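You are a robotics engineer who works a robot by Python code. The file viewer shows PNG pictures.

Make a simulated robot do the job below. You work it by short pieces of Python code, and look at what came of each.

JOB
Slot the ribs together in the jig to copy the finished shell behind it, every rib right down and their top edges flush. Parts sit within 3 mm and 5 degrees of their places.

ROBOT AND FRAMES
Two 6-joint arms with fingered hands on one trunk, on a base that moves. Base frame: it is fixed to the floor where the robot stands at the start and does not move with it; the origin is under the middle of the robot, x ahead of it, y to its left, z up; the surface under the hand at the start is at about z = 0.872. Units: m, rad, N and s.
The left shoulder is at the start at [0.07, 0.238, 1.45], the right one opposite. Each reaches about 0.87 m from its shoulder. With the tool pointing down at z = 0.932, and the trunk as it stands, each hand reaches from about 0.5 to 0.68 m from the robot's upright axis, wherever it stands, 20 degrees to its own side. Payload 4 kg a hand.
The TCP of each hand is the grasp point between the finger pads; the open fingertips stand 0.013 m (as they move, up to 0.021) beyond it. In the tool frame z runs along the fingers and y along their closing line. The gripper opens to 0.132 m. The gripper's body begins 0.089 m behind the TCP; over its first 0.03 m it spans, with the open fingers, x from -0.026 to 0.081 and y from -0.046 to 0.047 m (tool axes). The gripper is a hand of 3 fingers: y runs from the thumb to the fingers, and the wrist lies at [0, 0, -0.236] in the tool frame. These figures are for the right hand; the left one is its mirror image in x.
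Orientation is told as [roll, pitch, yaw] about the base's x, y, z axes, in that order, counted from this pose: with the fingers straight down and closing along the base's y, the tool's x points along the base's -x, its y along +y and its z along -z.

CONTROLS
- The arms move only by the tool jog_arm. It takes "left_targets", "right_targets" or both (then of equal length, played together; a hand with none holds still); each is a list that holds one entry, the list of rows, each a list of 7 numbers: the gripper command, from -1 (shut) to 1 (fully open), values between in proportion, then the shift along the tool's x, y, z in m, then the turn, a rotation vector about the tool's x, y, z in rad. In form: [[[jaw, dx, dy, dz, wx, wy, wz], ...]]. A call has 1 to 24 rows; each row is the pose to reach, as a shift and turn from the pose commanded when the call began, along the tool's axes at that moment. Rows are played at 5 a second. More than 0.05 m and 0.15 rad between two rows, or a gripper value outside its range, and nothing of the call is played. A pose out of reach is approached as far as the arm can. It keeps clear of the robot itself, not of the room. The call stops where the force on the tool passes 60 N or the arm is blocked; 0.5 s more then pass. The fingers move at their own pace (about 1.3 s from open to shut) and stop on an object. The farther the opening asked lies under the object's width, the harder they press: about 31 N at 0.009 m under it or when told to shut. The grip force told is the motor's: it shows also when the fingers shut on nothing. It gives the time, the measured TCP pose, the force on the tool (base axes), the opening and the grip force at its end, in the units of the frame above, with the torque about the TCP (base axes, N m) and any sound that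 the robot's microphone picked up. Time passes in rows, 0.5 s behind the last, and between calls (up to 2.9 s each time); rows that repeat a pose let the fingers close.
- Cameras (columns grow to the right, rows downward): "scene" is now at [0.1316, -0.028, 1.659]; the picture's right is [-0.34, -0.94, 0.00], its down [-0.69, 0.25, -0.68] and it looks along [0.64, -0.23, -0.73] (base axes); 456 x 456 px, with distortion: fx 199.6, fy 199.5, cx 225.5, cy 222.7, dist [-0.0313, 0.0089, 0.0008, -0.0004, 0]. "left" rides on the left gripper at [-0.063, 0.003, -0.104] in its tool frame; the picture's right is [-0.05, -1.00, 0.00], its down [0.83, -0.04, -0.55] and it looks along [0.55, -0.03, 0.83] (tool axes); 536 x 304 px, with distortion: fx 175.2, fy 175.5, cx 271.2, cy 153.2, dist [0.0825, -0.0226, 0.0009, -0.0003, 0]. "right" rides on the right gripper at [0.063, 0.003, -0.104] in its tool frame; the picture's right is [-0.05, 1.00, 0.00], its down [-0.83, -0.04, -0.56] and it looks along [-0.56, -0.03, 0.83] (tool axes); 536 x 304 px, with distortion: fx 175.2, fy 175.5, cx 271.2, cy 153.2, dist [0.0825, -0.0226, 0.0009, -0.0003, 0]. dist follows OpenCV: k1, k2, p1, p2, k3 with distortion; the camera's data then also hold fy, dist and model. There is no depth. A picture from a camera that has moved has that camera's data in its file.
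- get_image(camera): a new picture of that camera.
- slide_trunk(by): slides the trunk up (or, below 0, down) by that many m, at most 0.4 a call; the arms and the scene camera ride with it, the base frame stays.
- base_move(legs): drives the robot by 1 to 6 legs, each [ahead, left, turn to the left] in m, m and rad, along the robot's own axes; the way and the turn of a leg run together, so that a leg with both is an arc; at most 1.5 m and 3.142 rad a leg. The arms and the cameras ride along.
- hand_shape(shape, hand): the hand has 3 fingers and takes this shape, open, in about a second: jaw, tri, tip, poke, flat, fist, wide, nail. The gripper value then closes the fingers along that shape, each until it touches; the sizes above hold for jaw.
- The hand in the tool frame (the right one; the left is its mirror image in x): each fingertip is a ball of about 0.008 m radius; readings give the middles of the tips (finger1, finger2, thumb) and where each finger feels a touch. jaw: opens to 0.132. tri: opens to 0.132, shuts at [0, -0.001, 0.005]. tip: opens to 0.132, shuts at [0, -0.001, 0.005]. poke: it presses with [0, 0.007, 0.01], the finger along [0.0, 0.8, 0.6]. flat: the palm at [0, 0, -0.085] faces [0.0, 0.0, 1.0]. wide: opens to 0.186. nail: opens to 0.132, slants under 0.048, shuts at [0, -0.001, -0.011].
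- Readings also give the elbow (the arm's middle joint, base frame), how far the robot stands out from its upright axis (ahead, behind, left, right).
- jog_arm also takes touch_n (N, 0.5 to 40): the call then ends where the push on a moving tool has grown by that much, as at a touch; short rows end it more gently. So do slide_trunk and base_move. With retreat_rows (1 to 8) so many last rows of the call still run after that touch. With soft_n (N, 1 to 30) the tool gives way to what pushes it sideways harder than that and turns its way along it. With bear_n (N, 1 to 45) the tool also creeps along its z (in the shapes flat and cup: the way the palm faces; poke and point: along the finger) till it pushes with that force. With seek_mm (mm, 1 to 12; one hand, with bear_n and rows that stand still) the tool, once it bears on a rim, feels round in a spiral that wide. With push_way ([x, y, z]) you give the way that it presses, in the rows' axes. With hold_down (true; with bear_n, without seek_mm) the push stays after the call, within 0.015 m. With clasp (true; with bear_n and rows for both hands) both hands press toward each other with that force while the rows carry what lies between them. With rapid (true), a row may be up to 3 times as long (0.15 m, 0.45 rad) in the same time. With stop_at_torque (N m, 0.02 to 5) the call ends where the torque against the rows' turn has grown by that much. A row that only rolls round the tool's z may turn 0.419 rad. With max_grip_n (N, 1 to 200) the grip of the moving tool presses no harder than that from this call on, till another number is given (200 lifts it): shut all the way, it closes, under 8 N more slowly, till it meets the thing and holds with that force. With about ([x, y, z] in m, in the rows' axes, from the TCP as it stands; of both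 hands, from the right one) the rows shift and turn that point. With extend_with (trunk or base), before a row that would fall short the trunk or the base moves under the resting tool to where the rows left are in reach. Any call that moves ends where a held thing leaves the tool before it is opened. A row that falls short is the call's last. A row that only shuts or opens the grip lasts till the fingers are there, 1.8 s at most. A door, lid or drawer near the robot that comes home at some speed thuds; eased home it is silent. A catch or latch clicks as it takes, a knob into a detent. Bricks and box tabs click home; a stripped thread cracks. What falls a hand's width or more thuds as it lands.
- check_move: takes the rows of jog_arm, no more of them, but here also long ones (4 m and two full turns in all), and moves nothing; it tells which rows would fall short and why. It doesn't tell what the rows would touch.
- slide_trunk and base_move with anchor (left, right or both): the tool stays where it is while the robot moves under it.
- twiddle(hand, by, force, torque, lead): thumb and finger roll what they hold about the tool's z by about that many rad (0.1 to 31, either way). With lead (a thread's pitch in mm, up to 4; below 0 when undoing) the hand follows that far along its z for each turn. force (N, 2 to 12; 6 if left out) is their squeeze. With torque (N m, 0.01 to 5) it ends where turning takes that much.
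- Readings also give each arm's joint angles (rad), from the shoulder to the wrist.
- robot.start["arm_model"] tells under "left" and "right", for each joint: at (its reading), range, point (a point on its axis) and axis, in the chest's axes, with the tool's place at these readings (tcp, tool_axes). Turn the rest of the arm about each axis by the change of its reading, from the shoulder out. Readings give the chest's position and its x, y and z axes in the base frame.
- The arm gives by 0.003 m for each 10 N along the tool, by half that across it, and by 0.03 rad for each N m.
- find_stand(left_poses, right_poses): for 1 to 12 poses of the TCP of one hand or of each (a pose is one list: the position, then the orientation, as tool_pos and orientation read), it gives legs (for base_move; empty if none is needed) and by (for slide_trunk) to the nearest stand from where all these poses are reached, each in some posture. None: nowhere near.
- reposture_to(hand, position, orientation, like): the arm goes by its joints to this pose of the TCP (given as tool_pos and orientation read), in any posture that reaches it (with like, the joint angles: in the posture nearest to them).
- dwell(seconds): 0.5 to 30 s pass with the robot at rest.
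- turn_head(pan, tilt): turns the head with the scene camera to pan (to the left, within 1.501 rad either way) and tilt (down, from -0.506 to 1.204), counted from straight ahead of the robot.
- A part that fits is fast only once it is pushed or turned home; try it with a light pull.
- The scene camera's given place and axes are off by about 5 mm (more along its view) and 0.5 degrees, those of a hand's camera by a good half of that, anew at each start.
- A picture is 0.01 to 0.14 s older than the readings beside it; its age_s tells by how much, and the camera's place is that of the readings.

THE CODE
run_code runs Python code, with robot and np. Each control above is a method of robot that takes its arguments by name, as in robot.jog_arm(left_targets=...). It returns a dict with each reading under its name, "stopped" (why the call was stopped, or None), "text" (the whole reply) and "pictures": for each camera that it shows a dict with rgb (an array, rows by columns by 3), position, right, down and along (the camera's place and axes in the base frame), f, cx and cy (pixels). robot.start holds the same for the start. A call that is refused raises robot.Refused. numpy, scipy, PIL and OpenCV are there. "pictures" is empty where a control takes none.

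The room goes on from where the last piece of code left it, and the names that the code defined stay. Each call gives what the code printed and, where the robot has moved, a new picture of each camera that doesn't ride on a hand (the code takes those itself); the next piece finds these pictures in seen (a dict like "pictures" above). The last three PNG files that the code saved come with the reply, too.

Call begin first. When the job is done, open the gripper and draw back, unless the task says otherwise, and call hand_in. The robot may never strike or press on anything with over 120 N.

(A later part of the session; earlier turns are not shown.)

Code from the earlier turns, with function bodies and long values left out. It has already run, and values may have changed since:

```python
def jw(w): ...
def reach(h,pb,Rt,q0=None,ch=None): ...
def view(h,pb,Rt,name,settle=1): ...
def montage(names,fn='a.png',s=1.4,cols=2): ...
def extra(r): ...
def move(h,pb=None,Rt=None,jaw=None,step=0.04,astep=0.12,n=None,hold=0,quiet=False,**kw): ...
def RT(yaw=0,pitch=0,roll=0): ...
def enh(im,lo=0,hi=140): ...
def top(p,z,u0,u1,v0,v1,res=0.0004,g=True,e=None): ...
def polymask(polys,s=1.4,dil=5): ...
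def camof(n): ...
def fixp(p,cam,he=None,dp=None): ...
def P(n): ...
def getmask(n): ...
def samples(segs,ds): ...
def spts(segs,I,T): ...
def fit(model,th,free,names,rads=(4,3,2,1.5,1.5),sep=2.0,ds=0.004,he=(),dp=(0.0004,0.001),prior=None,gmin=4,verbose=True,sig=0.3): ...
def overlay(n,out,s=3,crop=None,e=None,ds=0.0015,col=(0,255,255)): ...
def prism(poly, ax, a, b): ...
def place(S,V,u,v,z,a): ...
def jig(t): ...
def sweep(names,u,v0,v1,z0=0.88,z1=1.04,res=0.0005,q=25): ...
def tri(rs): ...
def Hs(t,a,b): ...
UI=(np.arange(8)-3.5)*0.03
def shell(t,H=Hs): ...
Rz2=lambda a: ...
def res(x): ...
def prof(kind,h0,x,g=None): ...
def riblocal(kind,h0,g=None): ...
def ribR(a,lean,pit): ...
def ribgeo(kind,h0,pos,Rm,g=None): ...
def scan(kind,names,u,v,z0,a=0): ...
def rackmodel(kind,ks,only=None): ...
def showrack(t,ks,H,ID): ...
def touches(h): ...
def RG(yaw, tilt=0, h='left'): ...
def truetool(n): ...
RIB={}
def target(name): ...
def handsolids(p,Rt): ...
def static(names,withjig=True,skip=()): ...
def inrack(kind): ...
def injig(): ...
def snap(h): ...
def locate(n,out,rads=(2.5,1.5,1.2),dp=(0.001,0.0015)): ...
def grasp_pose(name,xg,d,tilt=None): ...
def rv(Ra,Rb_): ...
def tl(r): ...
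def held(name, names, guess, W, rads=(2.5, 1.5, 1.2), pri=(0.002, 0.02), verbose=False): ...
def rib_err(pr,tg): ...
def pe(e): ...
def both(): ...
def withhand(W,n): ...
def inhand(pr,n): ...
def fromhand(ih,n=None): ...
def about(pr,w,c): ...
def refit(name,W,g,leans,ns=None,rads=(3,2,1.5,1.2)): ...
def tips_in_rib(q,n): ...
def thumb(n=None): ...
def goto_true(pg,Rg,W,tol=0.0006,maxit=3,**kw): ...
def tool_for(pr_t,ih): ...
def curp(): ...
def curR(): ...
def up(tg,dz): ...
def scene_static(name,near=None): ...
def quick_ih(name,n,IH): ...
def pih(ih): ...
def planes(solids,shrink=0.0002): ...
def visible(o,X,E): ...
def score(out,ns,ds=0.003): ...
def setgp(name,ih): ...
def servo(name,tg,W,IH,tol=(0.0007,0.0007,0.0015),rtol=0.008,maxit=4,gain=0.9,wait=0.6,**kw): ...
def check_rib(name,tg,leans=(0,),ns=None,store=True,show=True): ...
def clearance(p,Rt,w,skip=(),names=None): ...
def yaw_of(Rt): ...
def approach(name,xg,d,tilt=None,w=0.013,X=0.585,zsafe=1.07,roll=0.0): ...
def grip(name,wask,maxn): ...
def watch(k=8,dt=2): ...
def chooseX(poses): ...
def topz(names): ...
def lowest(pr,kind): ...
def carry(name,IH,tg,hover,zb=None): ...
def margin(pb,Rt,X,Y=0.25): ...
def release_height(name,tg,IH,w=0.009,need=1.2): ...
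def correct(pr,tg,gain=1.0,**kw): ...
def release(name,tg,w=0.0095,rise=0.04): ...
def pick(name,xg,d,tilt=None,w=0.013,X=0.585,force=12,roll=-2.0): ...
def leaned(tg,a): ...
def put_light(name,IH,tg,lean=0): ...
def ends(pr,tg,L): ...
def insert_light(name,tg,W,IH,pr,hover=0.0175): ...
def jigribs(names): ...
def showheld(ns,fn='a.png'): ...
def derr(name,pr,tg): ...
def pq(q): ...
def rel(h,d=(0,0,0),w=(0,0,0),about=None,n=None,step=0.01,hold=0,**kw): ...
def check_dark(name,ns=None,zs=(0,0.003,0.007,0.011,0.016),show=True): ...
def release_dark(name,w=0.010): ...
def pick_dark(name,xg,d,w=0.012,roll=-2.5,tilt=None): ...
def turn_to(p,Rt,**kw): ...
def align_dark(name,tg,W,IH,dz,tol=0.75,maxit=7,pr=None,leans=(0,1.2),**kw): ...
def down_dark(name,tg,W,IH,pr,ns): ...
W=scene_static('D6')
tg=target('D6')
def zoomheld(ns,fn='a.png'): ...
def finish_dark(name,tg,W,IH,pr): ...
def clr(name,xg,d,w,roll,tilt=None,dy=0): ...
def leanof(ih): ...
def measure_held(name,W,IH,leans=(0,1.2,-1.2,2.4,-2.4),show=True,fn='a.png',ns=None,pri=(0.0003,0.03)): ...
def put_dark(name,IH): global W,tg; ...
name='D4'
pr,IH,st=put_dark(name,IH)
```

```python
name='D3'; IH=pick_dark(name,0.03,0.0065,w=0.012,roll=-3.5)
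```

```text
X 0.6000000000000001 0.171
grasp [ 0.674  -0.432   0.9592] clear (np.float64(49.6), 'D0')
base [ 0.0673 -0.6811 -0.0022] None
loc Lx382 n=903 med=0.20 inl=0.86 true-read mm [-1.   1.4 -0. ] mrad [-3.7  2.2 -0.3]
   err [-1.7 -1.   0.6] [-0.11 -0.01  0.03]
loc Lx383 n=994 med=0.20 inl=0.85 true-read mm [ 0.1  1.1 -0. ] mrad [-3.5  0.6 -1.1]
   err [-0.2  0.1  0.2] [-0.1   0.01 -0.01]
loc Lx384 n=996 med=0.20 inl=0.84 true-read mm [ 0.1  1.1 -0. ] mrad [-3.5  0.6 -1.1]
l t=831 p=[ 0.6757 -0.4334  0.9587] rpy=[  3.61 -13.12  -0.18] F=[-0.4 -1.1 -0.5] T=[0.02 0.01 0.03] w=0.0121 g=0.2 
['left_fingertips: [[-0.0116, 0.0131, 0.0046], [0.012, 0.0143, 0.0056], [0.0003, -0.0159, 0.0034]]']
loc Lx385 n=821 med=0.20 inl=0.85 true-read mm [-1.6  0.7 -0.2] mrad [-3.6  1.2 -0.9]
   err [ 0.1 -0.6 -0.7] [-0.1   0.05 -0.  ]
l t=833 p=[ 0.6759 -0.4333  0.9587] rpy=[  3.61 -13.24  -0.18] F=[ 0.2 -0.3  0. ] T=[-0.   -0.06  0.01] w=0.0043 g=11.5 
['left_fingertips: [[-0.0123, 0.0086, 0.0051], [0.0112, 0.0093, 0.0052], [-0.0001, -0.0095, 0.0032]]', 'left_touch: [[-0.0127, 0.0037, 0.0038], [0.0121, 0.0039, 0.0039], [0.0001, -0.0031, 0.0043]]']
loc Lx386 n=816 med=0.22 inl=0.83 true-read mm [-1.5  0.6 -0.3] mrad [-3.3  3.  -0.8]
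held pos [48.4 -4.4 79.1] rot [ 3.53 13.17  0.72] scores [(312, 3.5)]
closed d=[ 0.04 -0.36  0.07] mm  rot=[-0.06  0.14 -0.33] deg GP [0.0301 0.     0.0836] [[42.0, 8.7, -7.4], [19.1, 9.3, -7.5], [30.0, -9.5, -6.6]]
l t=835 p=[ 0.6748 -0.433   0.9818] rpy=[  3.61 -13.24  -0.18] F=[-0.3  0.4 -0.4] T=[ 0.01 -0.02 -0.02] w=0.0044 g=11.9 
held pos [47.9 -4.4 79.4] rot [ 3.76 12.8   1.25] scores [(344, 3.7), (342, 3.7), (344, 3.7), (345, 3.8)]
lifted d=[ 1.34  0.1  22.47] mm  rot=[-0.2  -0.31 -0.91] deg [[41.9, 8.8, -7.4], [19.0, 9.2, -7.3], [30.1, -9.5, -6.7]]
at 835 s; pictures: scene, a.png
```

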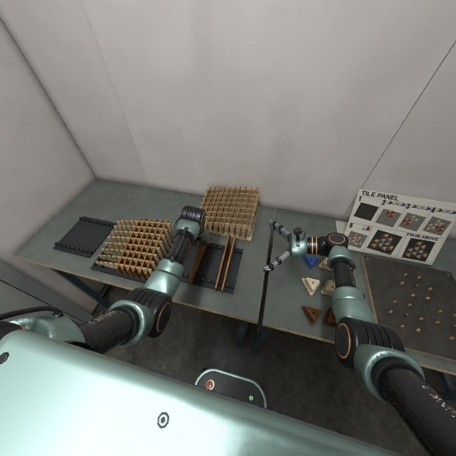

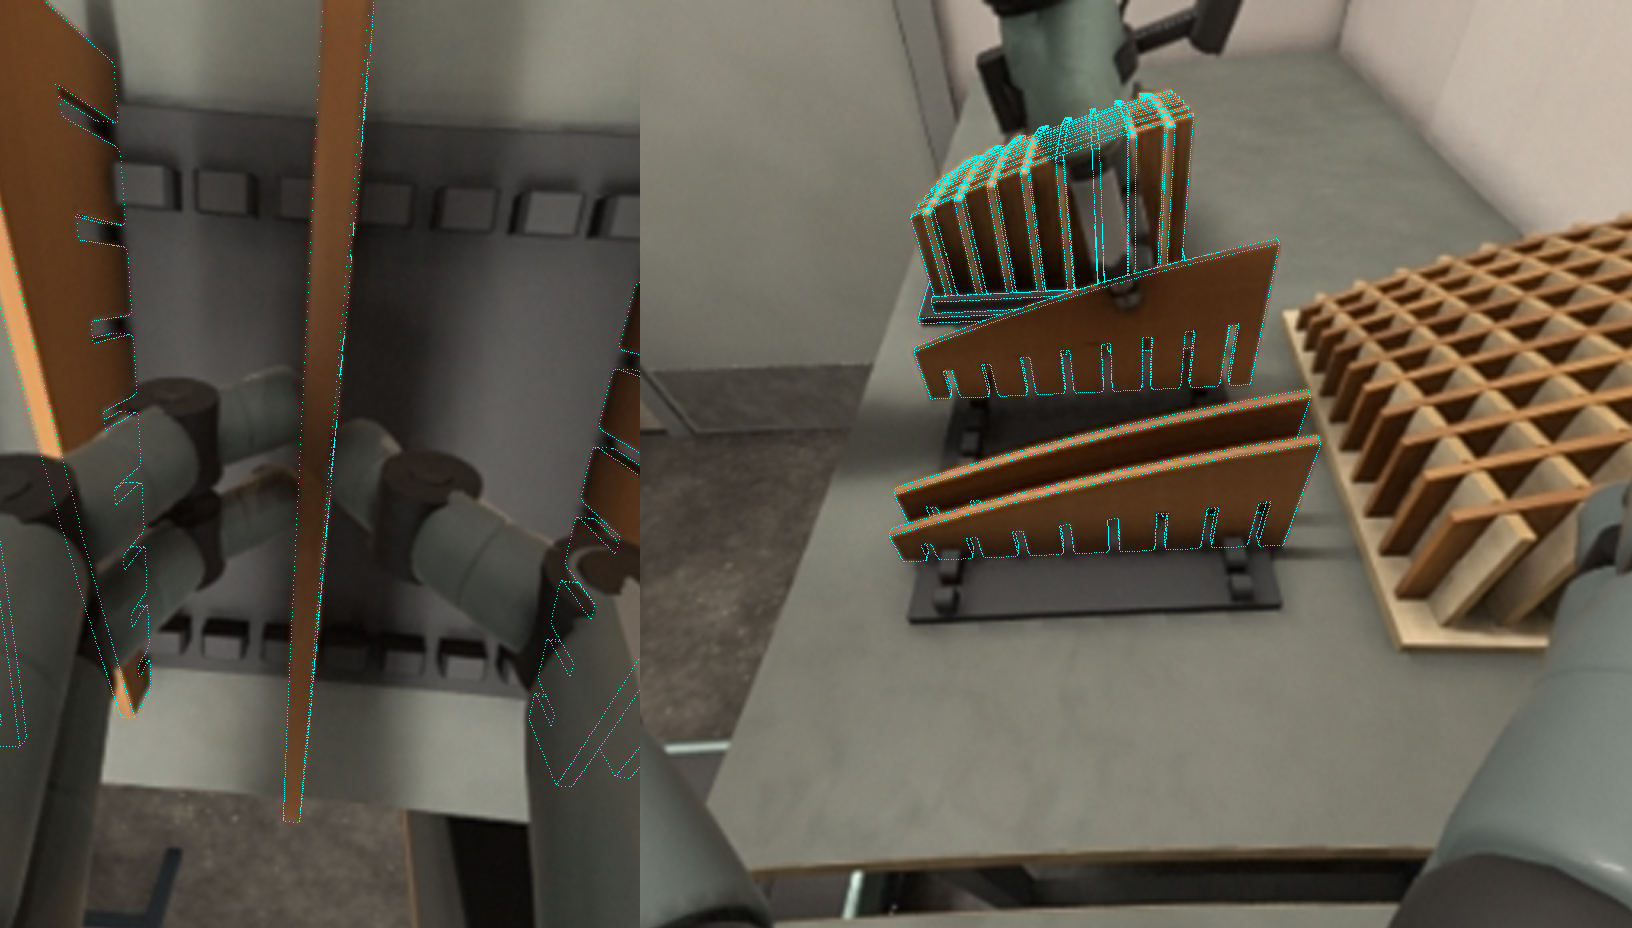

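```python
pr,IH,st=put_dark(name,IH); print(st)
if st=='ok': q=release_dark(name)
print([(d,w,roll,clr('D2',0.03,d,w,roll)) for d in(0.005,0.006) for w in (0.0103,0.012) for roll in (0,-2,-3.5)])
```

```text
carry zb 1.031 z 1.12 X 0.6000000000000001 0.179 lift margin 0.198
base [ 0.0491 -0.3231 -0.0042] None
held pos [47.6 -3.7 80. ] rot [ 3.38 12.5   1.82] scores [(437, 3.4), (436, 3.4), (437, 3.4), (436, 3.4)]
[[41.8, 9.1, -7.8], [18.9, 9.2, -7.0], [30.1, -9.9, -6.3]]
    du 0.3 | dv foot B -1.0 F 1.3 mid B -1.5 F 1.0 | z B 158.6 F 157.3 [-0.1  0.2 -0.9]
held pos [48.  -3.7 79.9] rot [ 3.44 12.65  1.88] scores [(428, 3.4), (428, 3.4), (427, 3.4), (428, 3.4)]
    du -1.1 | dv foot B -0.6 F 0.1 mid B -0.9 F -0.0 | z B 126.1 F 127.5 [ 0.8  0.9 -1.3]
held pos [48.  -3.7 79.8] rot [ 3.42 12.66  1.89] scores [(422, 3.4), (423, 3.4), (423, 3.4), (423, 3.4)]
    du 0.6 | dv foot B -0.3 F 0.3 mid B -0.4 F 0.2 | z B 118.4 F 118.2 [-0.3 -0.1 -0.9]
held pos [48.3 -3.4 79.7] rot [ 3.28 13.05  1.96] scores [(337, 3.3)]
    du 0.4 | dv foot B -0.7 F 0.1 mid B -0.9 F -0.0 | z B 59.7 F 60.8 [ 0.3  0.4 -0.3]
release 0.016 (np.float64(1.6), 'D4')
held pos [47.6 -3.5 80.1] rot [ 3.26 12.56  1.77] scores [(264, 3.3)]
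down du 0.5 | dv foot B 0.2 F 0.2 mid B -0.1 F 0.1 | z B 16.3 F 15.6 [-0.2 -0.1 -0.9]
ok
0.0105 ['left_fingertips: [[-0.0116, 0.012, 0.0049], [0.0122, 0.0118, 0.0053], [0.0012, -0.0139, 0.0043]]']
D3 placed du -0.4 | dv foot B 0.2 F 0.3 mid B 0.2 F 0.3 | z B -0.2 F -0.4 [(212, -0.3), (170, 1.7), (179, 4.5), (168, 10.0), (154, 14.4)]
[(0.005, 0.0103, 0, (np.float64(1.7), 'D1')), (0.005, 0.0103, -2, (np.float64(1.1), 'D1')), (0.005, 0.0103, -3.5, (np.float64(0.6), 'D1')), (0.005, 0.012, 0, (np.float64(1.1), 'D1')), (0.005, 0.012, -2, (np.float64(0.5), 'D1')), (0.005, 0.012, -3.5, (np.float64(0.1), 'D1')), (0.006, 0.0103, 0, (np.float64(0.9), 'D1')), (0.006, 0.0103, -2, (np.float64(0.3), 'D1')), (0.006, 0.0103, -3.5, (np.float64(-0.2), 'D1')), (0.006, 0.012, 0, (np.float64(0.4), 'D1')), (0.006, 0.012, -2, (np.float64(-0.3), 'D1')), (0.006, 0.012, -3.5, (np.float64(-0.7), 'D1'))]
at 855 s; pictures: scene, a.png
```

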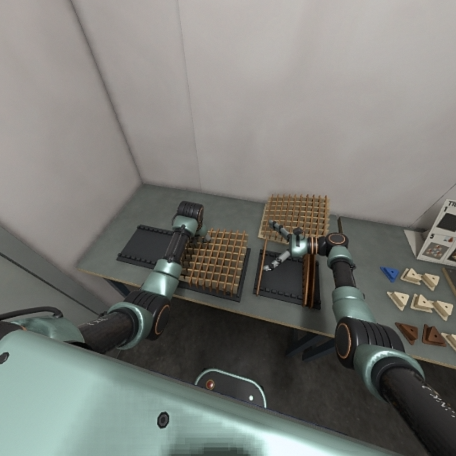

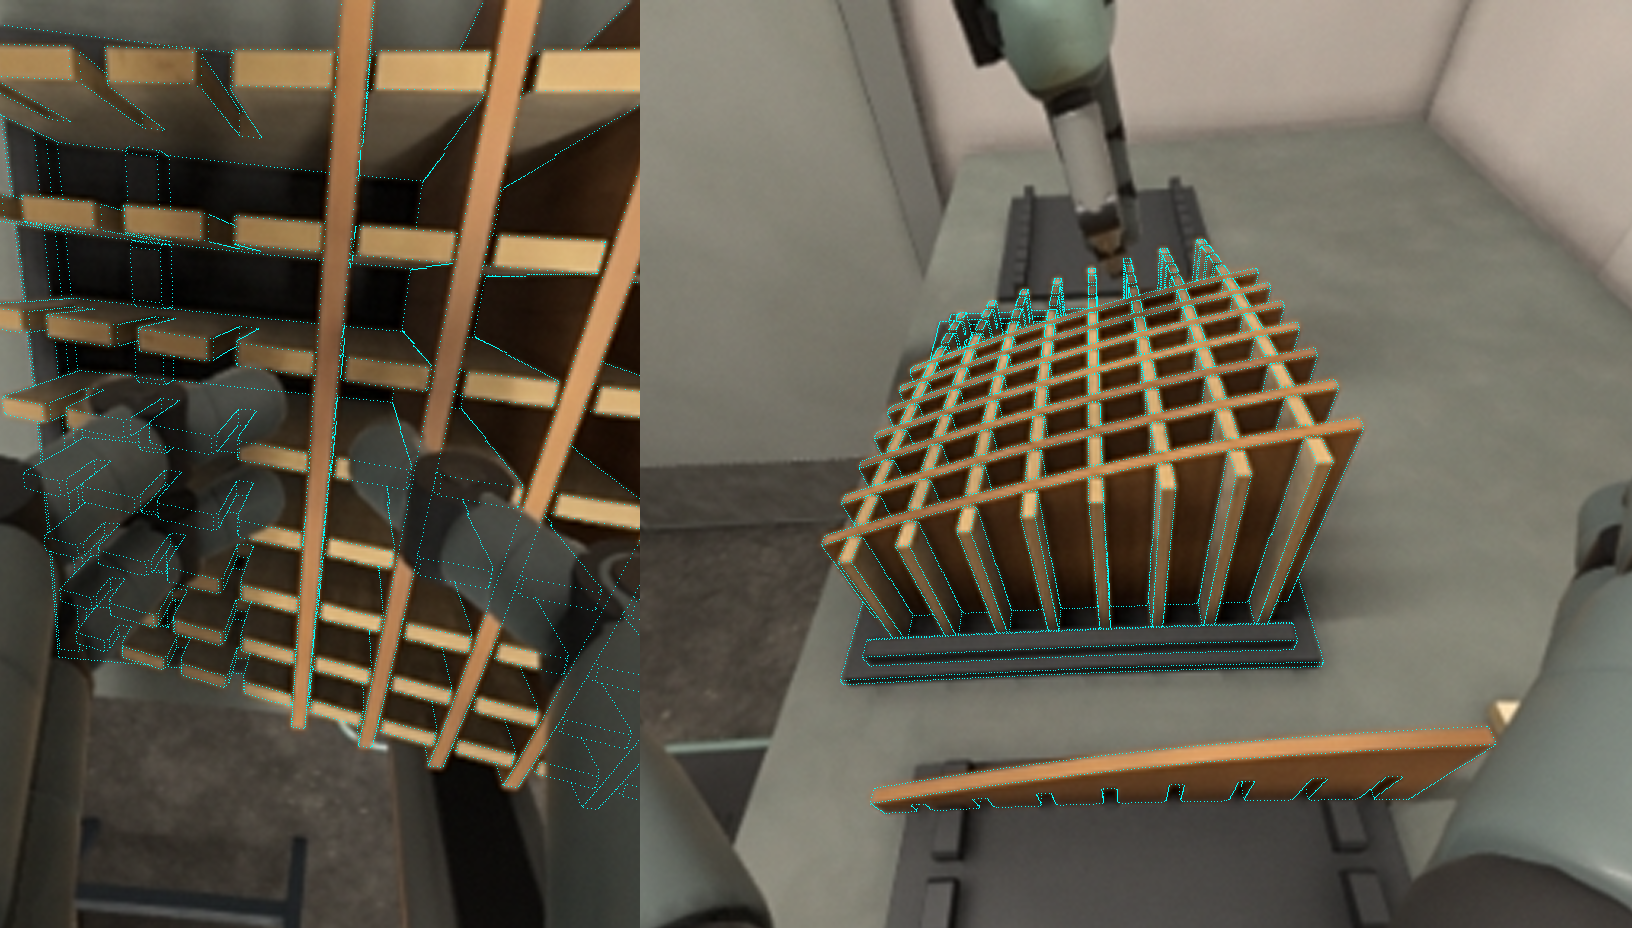

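```python
name='D2'; IH=pick_dark(name,0.03,0.0052,w=0.0103,roll=-2.5)
```

```text
X 0.6000000000000001 0.175
grasp [ 0.6736 -0.5403  0.953 ] clear (np.float64(0.8), 'D1')
base [ 0.0757 -0.7892 -0.0022] None
loc Lx402 n=716 med=0.18 inl=0.89 true-read mm [-2.4  0.  -0.5] mrad [-4.8 -2.6 -0.5]
   err [-1.1 -1.7 -2.5] [-0.2  -0.11  0.  ]
loc Lx403 n=648 med=0.16 inl=0.89 true-read mm [-0.1  0.6  0.8] mrad [-5.5 -2.2 -0.4]
   err [0.7 0.5 0.8] [-0.24 -0.09  0.01]
loc Lx404 n=654 med=0.17 inl=0.89 true-read mm [-0.1  0.6  0.8] mrad [-5.4 -2.2 -0.4]
l t=864 p=[ 0.6737 -0.5406  0.9523] rpy=[  2.58 -13.06  -0.18] F=[ 0.4 -0.2 -0.1] T=[0.   0.   0.02] w=0.0097 g=0.1 
['left_fingertips: [[-0.0118, 0.0138, 0.0053], [0.0121, 0.0142, 0.0059], [-0.0004, -0.0137, 0.0046]]']
loc Lx405 n=563 med=0.21 inl=0.80 true-read mm [-0.3  0.4  0.2] mrad [-3.4 -2.   0.2]
   err [-0.3  0.1 -0.5] [-0.12 -0.08  0.04]
l t=867 p=[ 0.674  -0.5406  0.952 ] rpy=[  2.98 -12.78  -0.36] F=[-0.  -0.2 -0.7] T=[ 0.01 -0.02  0.  ] w=0.0079 g=11.8 
['left_fingertips: [[-0.0119, 0.0091, 0.0038], [0.0127, 0.0084, 0.0036], [-0.0004, -0.0087, 0.0041]]', 'left_touch: [[-0.0121, 0.003, 0.0041], [0.0111, 0.0031, 0.0044], [0.0002, -0.0021, 0.0034]]']
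loc Lx406 n=637 med=0.29 inl=0.73 true-read mm [-0.3  0.2 -0.1] mrad [-0.3 -4.4  2.3]
held pos [46.3 -4.4 73.3] rot [ 3.77 12.95  0.29] scores [(227, 3.8)]
closed d=[ 0.31 -0.38 -0.14] mm  rot=[-0.85 -0.07 -0.12] deg GP [ 0.0297 -0.0003  0.0774] [[41.0, 8.7, -4.6], [17.0, 8.1, -4.4], [30.1, -9.0, -6.1]]
l t=868 p=[ 0.6741 -0.5389  0.9728] rpy=[  2.98 -12.78  -0.36] F=[ 0.4 -0.1 -1.1] T=[ 0.01 -0.05  0.  ] w=0.0078 g=12.2 
held pos [46.  -4.6 73.6] rot [ 4.18 12.74  0.61] scores [(269, 4.2), (239, 2.2), (269, 4.2), (269, 4.2)]
lifted d=[ 0.23 -0.9  21.86] mm  rot=[-1.27 -0.25 -0.5 ] deg [[40.9, 8.7, -4.5], [16.9, 7.9, -4.2], [30.1, -9.1, -6.1]]
at 868 s; pictures: scene, a.png
```

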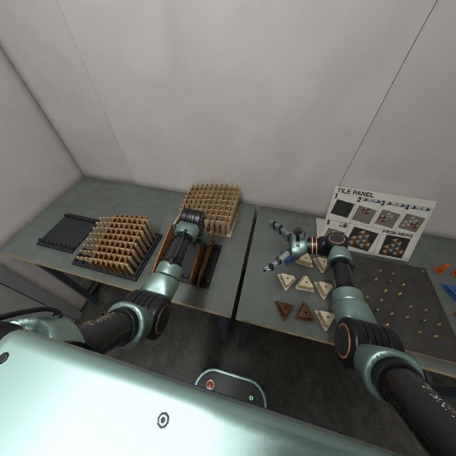

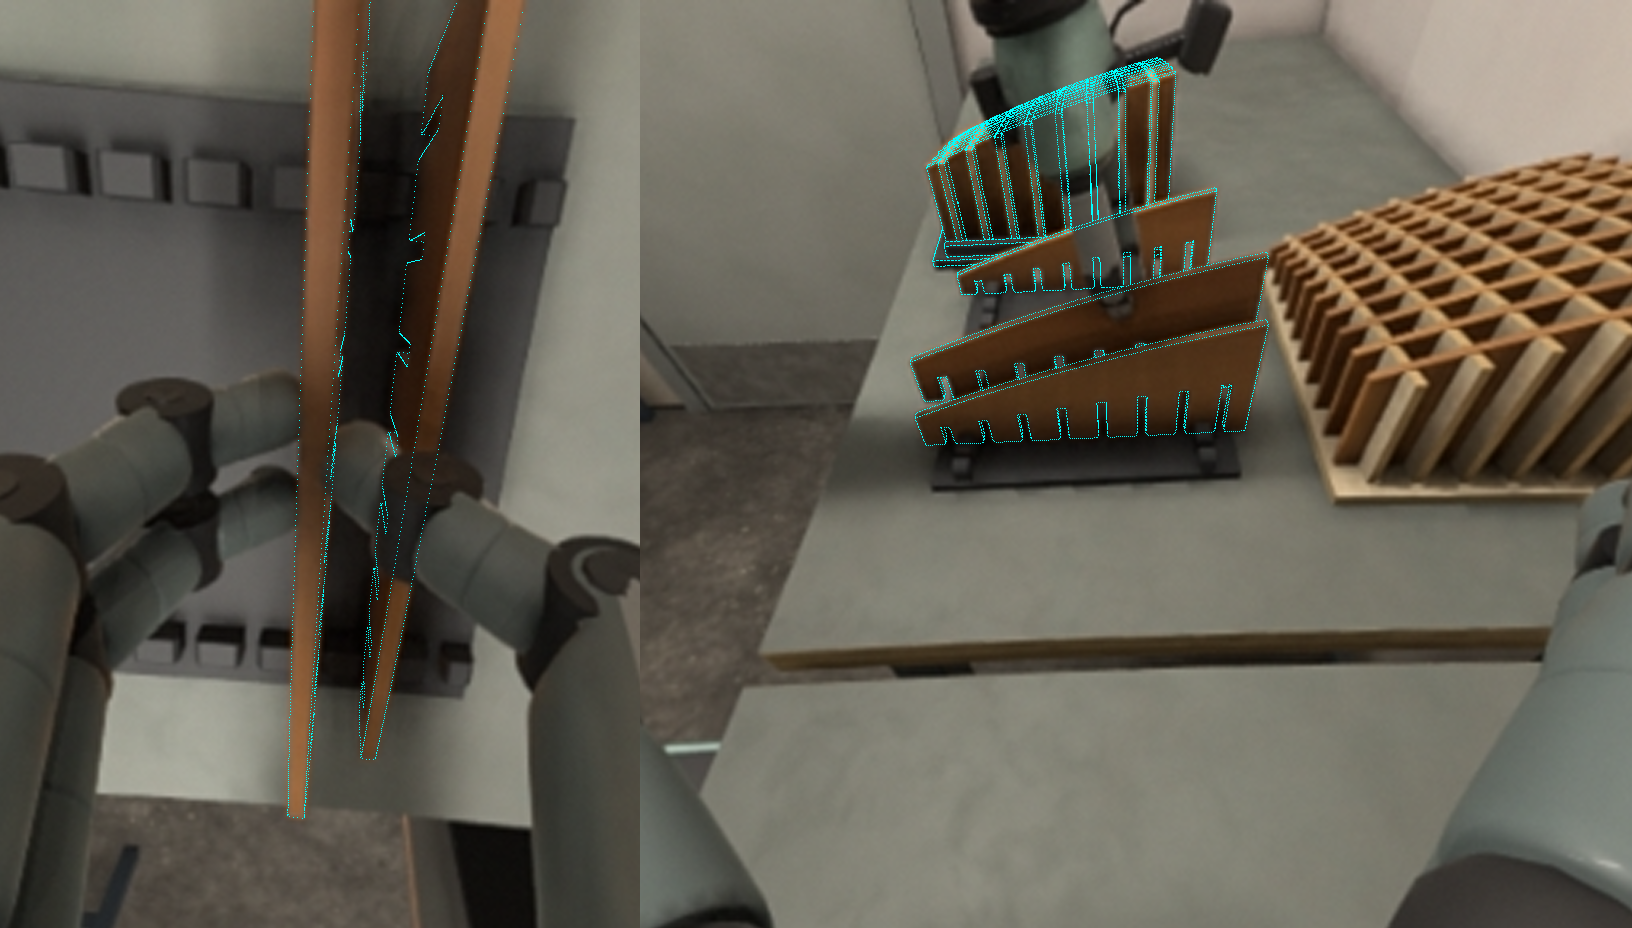

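```python
pr,IH,st=put_dark(name,IH); print(st)
if st=='ok': q=release_dark(name)
```

```text
carry zb 1.031 z 1.113 X 0.5900000000000001 0.179 lift margin 0.194
base [ 0.0518 -0.2971 -0.0022] None
held pos [45.7 -4.7 73.7] rot [ 4.27 12.25  0.6 ] scores [(407, 4.3), (371, 2.7), (406, 4.3), (407, 4.3)]
[[41.2, 8.6, -4.9], [17.2, 7.8, -4.3], [30.4, -9.1, -6.4]]
    du -1.1 | dv foot B 0.8 F 1.8 mid B 1.1 F 1.9 | z B 157.7 F 156.7 [-0.3 -0.6 -0.4]
held pos [46.  -4.6 73.6] rot [ 4.13 12.38  0.63] scores [(401, 4.2), (403, 4.1), (402, 4.2), (401, 4.2), (401, 4.2)]
    du -0.9 | dv foot B 0.8 F 0.1 mid B 0.5 F -0.0 | z B 121.1 F 121.5 [ 0.1  0.2 -1.4]
held pos [45.9 -4.6 73.7] rot [ 4.19 12.36  0.63] scores [(407, 4.2), (405, 4.2), (407, 4.2), (406, 4.2)]
    du 0.5 | dv foot B 1.4 F 0.7 mid B 1.1 F 0.6 | z B 111.0 F 111.2 [-0.1  0.3 -1.2]
held pos [45.9 -4.6 73.7] rot [ 4.18 12.42  0.62] scores [(406, 4.2), (406, 4.1), (406, 4.2), (406, 4.2)]
    du -0.1 | dv foot B -1.4 F -0.3 mid B -1.2 F -0.3 | z B 108.4 F 108.5 [-0.7  0.1 -0.1]
held pos [45.9 -4.5 73.7] rot [ 4.09 12.36  0.62] scores [(401, 4.1), (402, 4.1), (402, 4.1), (401, 4.1)]
    du 1.1 | dv foot B 0.1 F -0.8 mid B 0.0 F -0.8 | z B 107.6 F 106.1 [ 0.2  0.1 -0.3]
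held pos [45.9 -4.5 73.7] rot [ 4.08 12.46  0.62] scores [(411, 4.1), (412, 4.1), (410, 4.1), (411, 4.1)]
    du -0.4 | dv foot B 0.7 F -0.3 mid B 0.8 F -0.2 | z B 106.1 F 106.5 [-0.1 -0.1 -1.3]
held pos [45.9 -4.6 73.7] rot [ 4.13 12.35  0.64] scores [(403, 4.2), (404, 4.1), (404, 4.1), (404, 4.2)]
    du -0.0 | dv foot B 0.5 F 1.6 mid B 0.1 F 1.4 | z B 107.1 F 108.0 [ 1.1  0.3 -0.6]
not aligned
at 884 s; pictures: scene, a.png
```

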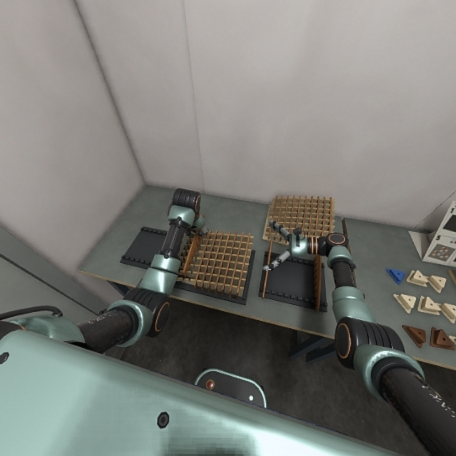

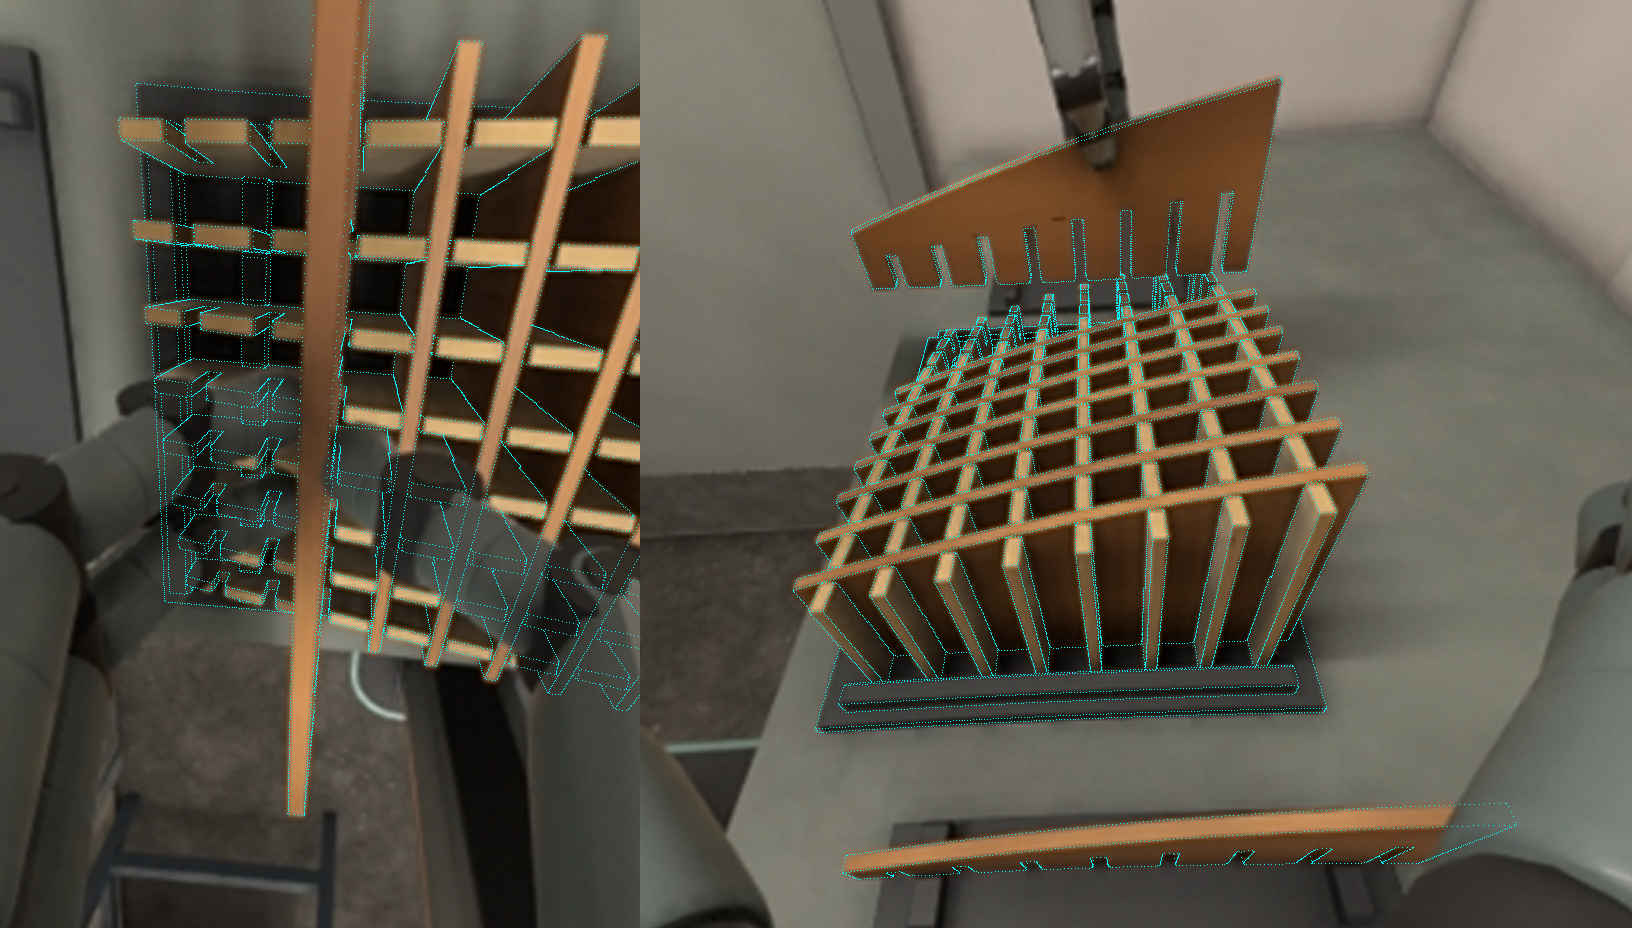

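```python
pr,IH,st=down_dark(name,tg,W,IH,pr,measure_held.ns); print(st)
if st=='ok': q=release_dark(name)
```

```text
du -0.0 | dv foot B 0.5 F 1.6 mid B 0.1 F 1.4 | z B 107.1 F 108.0 [ 1.1  0.3 -0.6]
held pos [45.8 -4.5 73.7] rot [ 4.14 12.39  0.6 ] scores [(390, 4.1), (390, 4.1), (390, 4.1), (390, 4.1)]
    du 0.7 | dv foot B -0.7 F 0.3 mid B -0.6 F 0.3 | z B 107.0 F 105.9 [ 0.   1.5 -0.8]
held pos [45.6 -3.4 73.8] rot [ 2.84 12.23  0.52] scores [(325, 2.8)]
    du 0.6 | dv foot B 0.7 F 0.9 mid B -0.3 F 0.5 | z B 56.0 F 54.2 [-0.3 -0.9 -1.4]
release 0.016 (np.float64(1.8), 'D3')
held pos [44.6 -3.  74.6] rot [ 2.52 11.54  0.25] scores [(245, 2.5)]
down du 0.9 | dv foot B 1.7 F 0.9 mid B 0.4 F 0.3 | z B 17.6 F 13.2 [-0.5 -0.5 -0.1]
ok
0.0085 ['left_fingertips: [[-0.0125, 0.013, 0.0069], [0.0119, 0.0129, 0.0053], [0.0, -0.0135, 0.0038]]']
D2 placed du -0.2 | dv foot B 0.1 F 0.4 mid B 0.1 F 0.4 | z B 0.0 F 0.0 [(182, -0.2), (182, 0.0), (166, 4.8), (131, 9.8), (111, 15.5)]
at 894 s; pictures: scene, a.png
```

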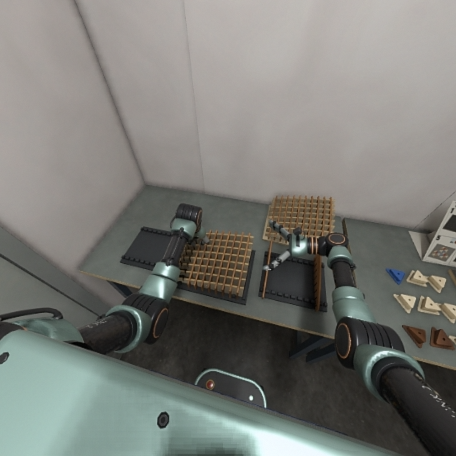

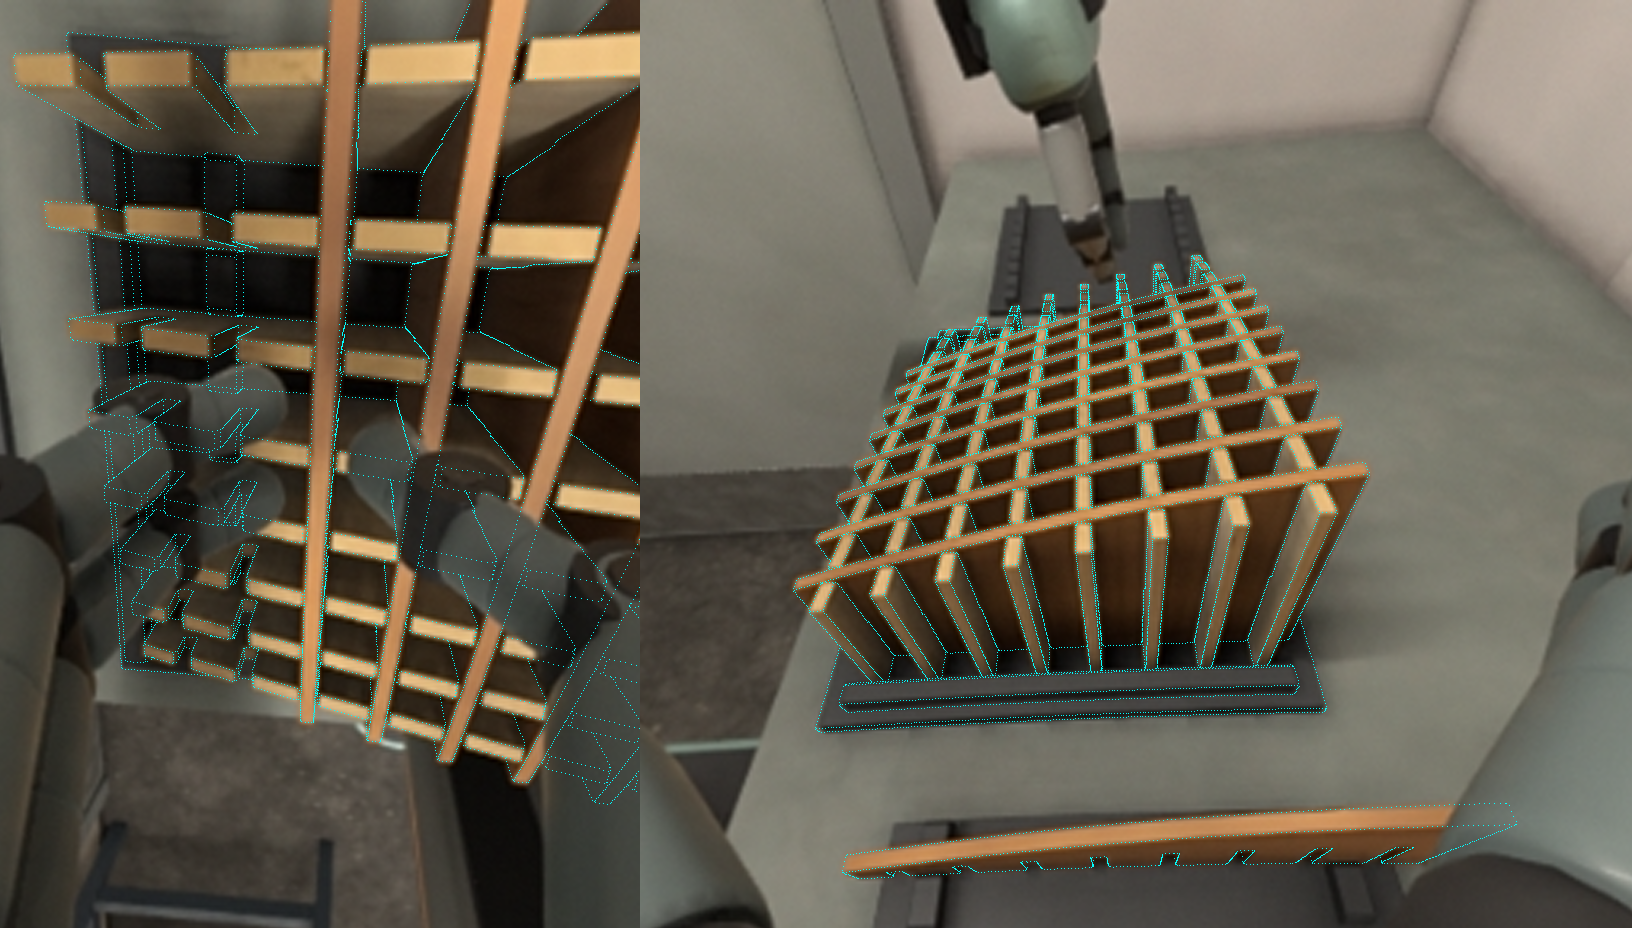

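```python
name='D1'; print([round(float(prof('D',RIB[n]['h'],UI[0])),4) for n in('D2','D1','D0')]); IH=pick_dark(name,0.03,0.0058,w=0.012,roll=-3.5)
```

```text
[0.0439, 0.036, 0.0279]
X 0.5900000000000001 0.18
grasp [ 0.6736 -0.5677  0.9444] clear (np.float64(163.5), 'D0')
base [ 0.0848 -0.8134 -0.0092] None
loc Lx432 n=506 med=0.20 inl=0.86 true-read mm [-1.  -1.3  0.6] mrad [-2.3 -0.3  0.7]
   err [-1.   0.1  1.2] [-0.25  0.14  0.08]
loc Lx433 n=488 med=0.19 inl=0.85 true-read mm [-1.5  0.5  1. ] mrad [-3.7 -0.   1.8]
   err [-0.  -0.2 -0.7] [-0.33  0.15  0.09]
loc Lx434 n=489 med=0.19 inl=0.86 true-read mm [-1.5  0.5  1. ] mrad [-3.6 -0.   1.8]
l t=904 p=[ 0.6752 -0.5675  0.9446] rpy=[  4.07 -13.35  -0.3 ] F=[-0.9  0.2 -0.4] T=[-0.01 -0.02  0.02] w=0.0119 g=0.0 
['left_fingertips: [[-0.0109, 0.0148, 0.0056], [0.0116, 0.0136, 0.0048], [-0.0007, -0.016, 0.0038]]']
loc Lx435 n=354 med=0.26 inl=0.78 true-read mm [-1.1 -0.9  0.2] mrad [-3.4  1.  -0.2]
   err [ 0.5 -0.7  0.4] [ 0.36 -0.19  0.07]
loc Lx436 n=393 med=0.24 inl=0.83 true-read mm [-0.7  0.9  1.1] mrad [-2.4 -0.1  0.8]
   err [-0.2  0.7  0.3] [ 0.3  -0.2   0.11]
l t=907 p=[ 0.6741 -0.568   0.9432] rpy=[  4.01 -13.24  -0.36] F=[-0.2  0.3 -0.4] T=[ 0.01  0.01 -0.01] w=0.0059 g=11.4 
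['left_fingertips: [[-0.0124, 0.0078, 0.0042], [0.0118, 0.0081, 0.0048], [0.0006, -0.0102, 0.003]]', 'left_touch: [[-0.0108, 0.0022, 0.0042], [0.0116, 0.0023, 0.0039], [-0.0002, -0.0044, 0.0027]]']
loc Lx437 n=351 med=0.27 inl=0.79 true-read mm [-0.6  0.8  0.9] mrad [-2.2 -0.4  2.1]
held pos [44.5 -5.4 64.7] rot [ 4.37 13.29  0.32] scores [(326, 4.4)]
closed d=[ 0.25 -0.    0.45] mm  rot=[-0.54  0.05  0.11] deg GP [0.0295 0.0007 0.0688] [[41.3, 8.4, -5.5], [17.9, 8.8, -6.2], [28.6, -9.6, -5.8]]
l t=908 p=[ 0.6753 -0.5675  0.966 ] rpy=[  4.01 -13.29  -0.24] F=[ 0.2  0.4 -0.8] T=[0.   0.02 0.01] w=0.0059 g=12.4 
held pos [43.1 -6.  65.3] rot [ 4.82 12.16  0.34] scores [(376, 4.8), (376, 4.8), (375, 4.8), (374, 4.8), (374, 4.9)]
lifted d=[ 1.9  -0.69 22.36] mm  rot=[-0.94 -1.1  -0.04] deg [[41.2, 8.5, -5.8], [17.6, 8.9, -6.0], [28.5, -9.5, -6.0]]
at 908 s; pictures: scene, a.png
```

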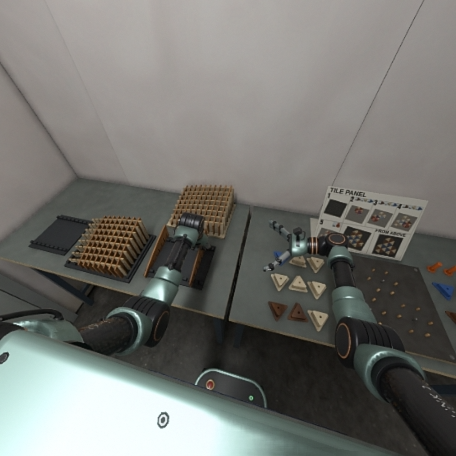

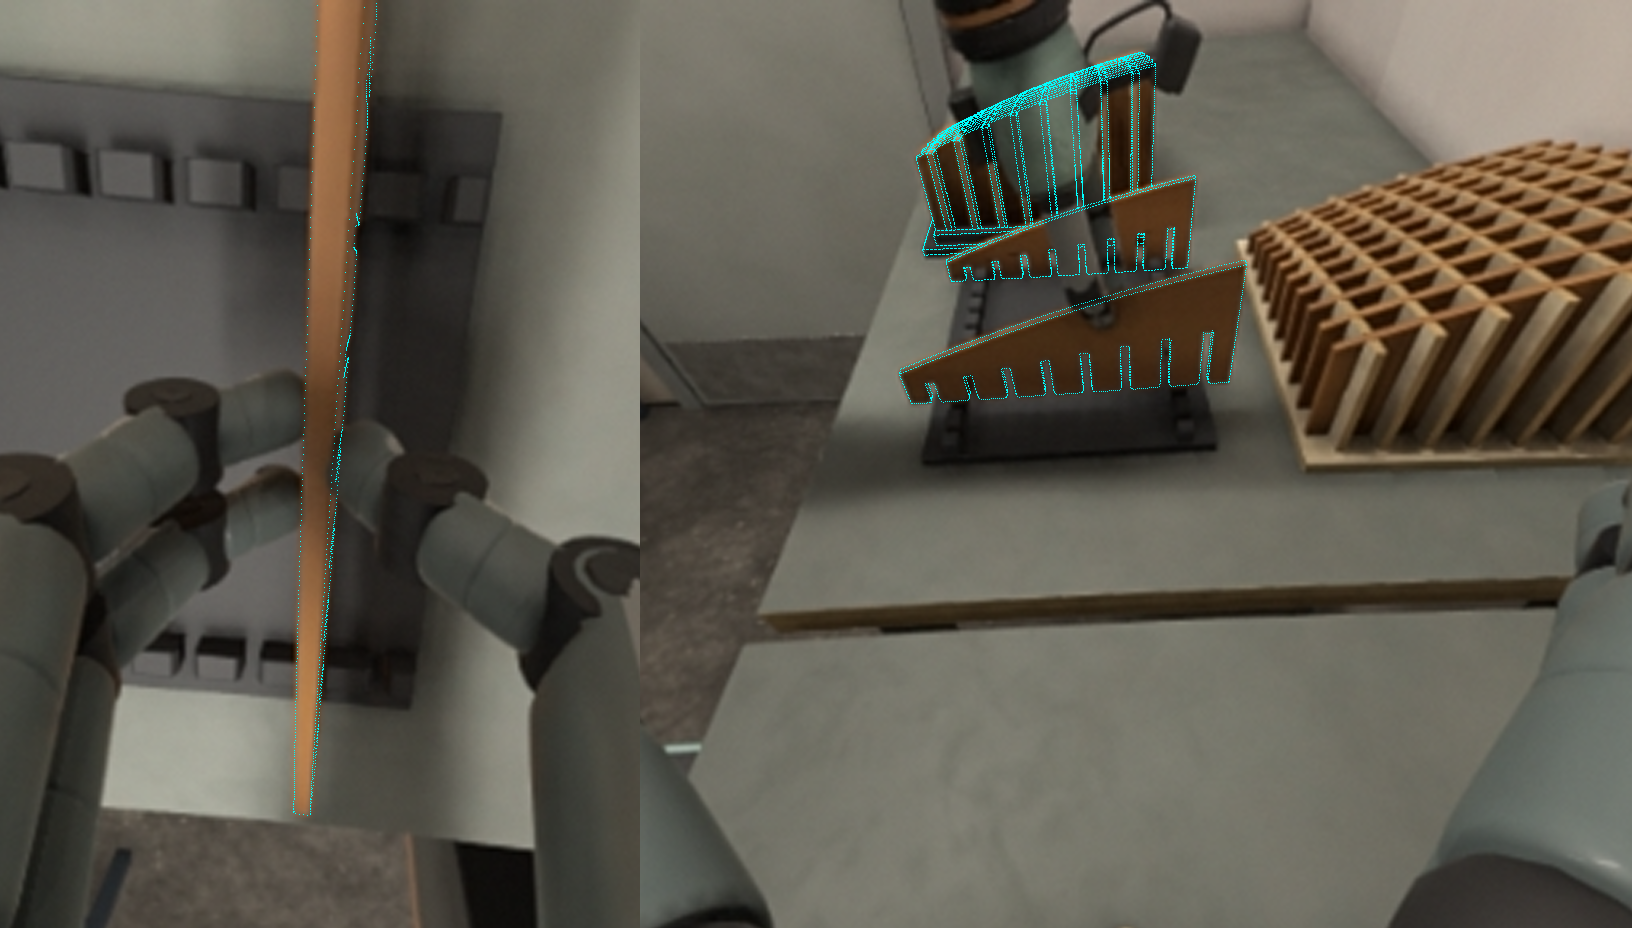

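```python
pr,IH,st=put_dark(name,IH); print(st)
if st=='not aligned': pr,IH,st=down_dark(name,tg,W,IH,pr,measure_held.ns); print(st)
if st=='ok': q=release_dark(name)
```

```text
carry zb 1.031 z 1.107 X 0.5900000000000001 0.177 lift margin 0.203
base [ 0.0567 -0.2629 -0.0002] None
held pos [45.2 -5.8 64.2] rot [ 4.08 13.98 -0.54] scores [(403, 4.1), (403, 3.9), (404, 4.1), (403, 4.1)]
[[41.4, 8.1, -6.5], [17.5, 9.0, -5.2], [28.5, -9.5, -5.6]]
    du -3.3 | dv foot B 1.0 F -3.2 mid B 0.4 F -3.4 | z B 156.5 F 163.3 [ 1.1 -0.1 -1. ]
held pos [44.3 -5.4 64.9] rot [ 4.29 13.13  0.19] scores [(390, 4.3), (391, 4.3), (362, 2.6), (390, 4.3)]
    du -0.1 | dv foot B -0.4 F 2.0 mid B -0.4 F 2.0 | z B 104.9 F 103.4 [-0.5  0.1 -0.3]
held pos [44.2 -5.4 64.9] rot [ 4.32 13.03  0.18] scores [(375, 4.3), (374, 4.3), (375, 4.3), (375, 4.3), (375, 4.3)]
    du 0.4 | dv foot B 0.2 F 0.7 mid B 0.3 F 0.7 | z B 101.1 F 99.6 [ 0.4  0.3 -0.1]
held pos [44.3 -5.8 64.9] rot [ 4.55 13.16  0.1 ] scores [(313, 4.6)]
    du 1.2 | dv foot B 0.3 F 0.6 mid B 0.5 F 0.7 | z B 52.7 F 51.5 [ 1.1 -1.  -0.4]
held pos [44.3 -5.4 64.9] rot [ 4.27 13.16  0.11] scores [(302, 4.3)]
    du 0.4 | dv foot B -0.7 F -0.4 mid B -0.7 F -0.4 | z B 52.1 F 51.1 [ 0.8  0.  -1. ]
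release 0.0165 (np.float64(1.5), 'D2')
held pos [44.4 -6.7 64.5] rot [ 5.5  13.39 -0.02] scores [(230, 5.5)]
down du -0.1 | dv foot B -1.1 F -0.8 mid B -0.2 F -0.4 | z B 16.9 F 16.6 [ 0.9  0.  -0.2]
ok
0.0114 ['left_fingertips: [[-0.0116, 0.0139, 0.0045], [0.0127, 0.013, 0.0051], [0.0002, -0.0138, 0.0028]]']
D1 placed du -0.2 | dv foot B -0.3 F 0.5 mid B -0.3 F 0.5 | z B -0.0 F -0.4 [(188, -0.2), (175, 0.5), (162, 4.9), (130, 10.6), (123, 14.8)]
at 931 s; pictures: scene, a.png
```

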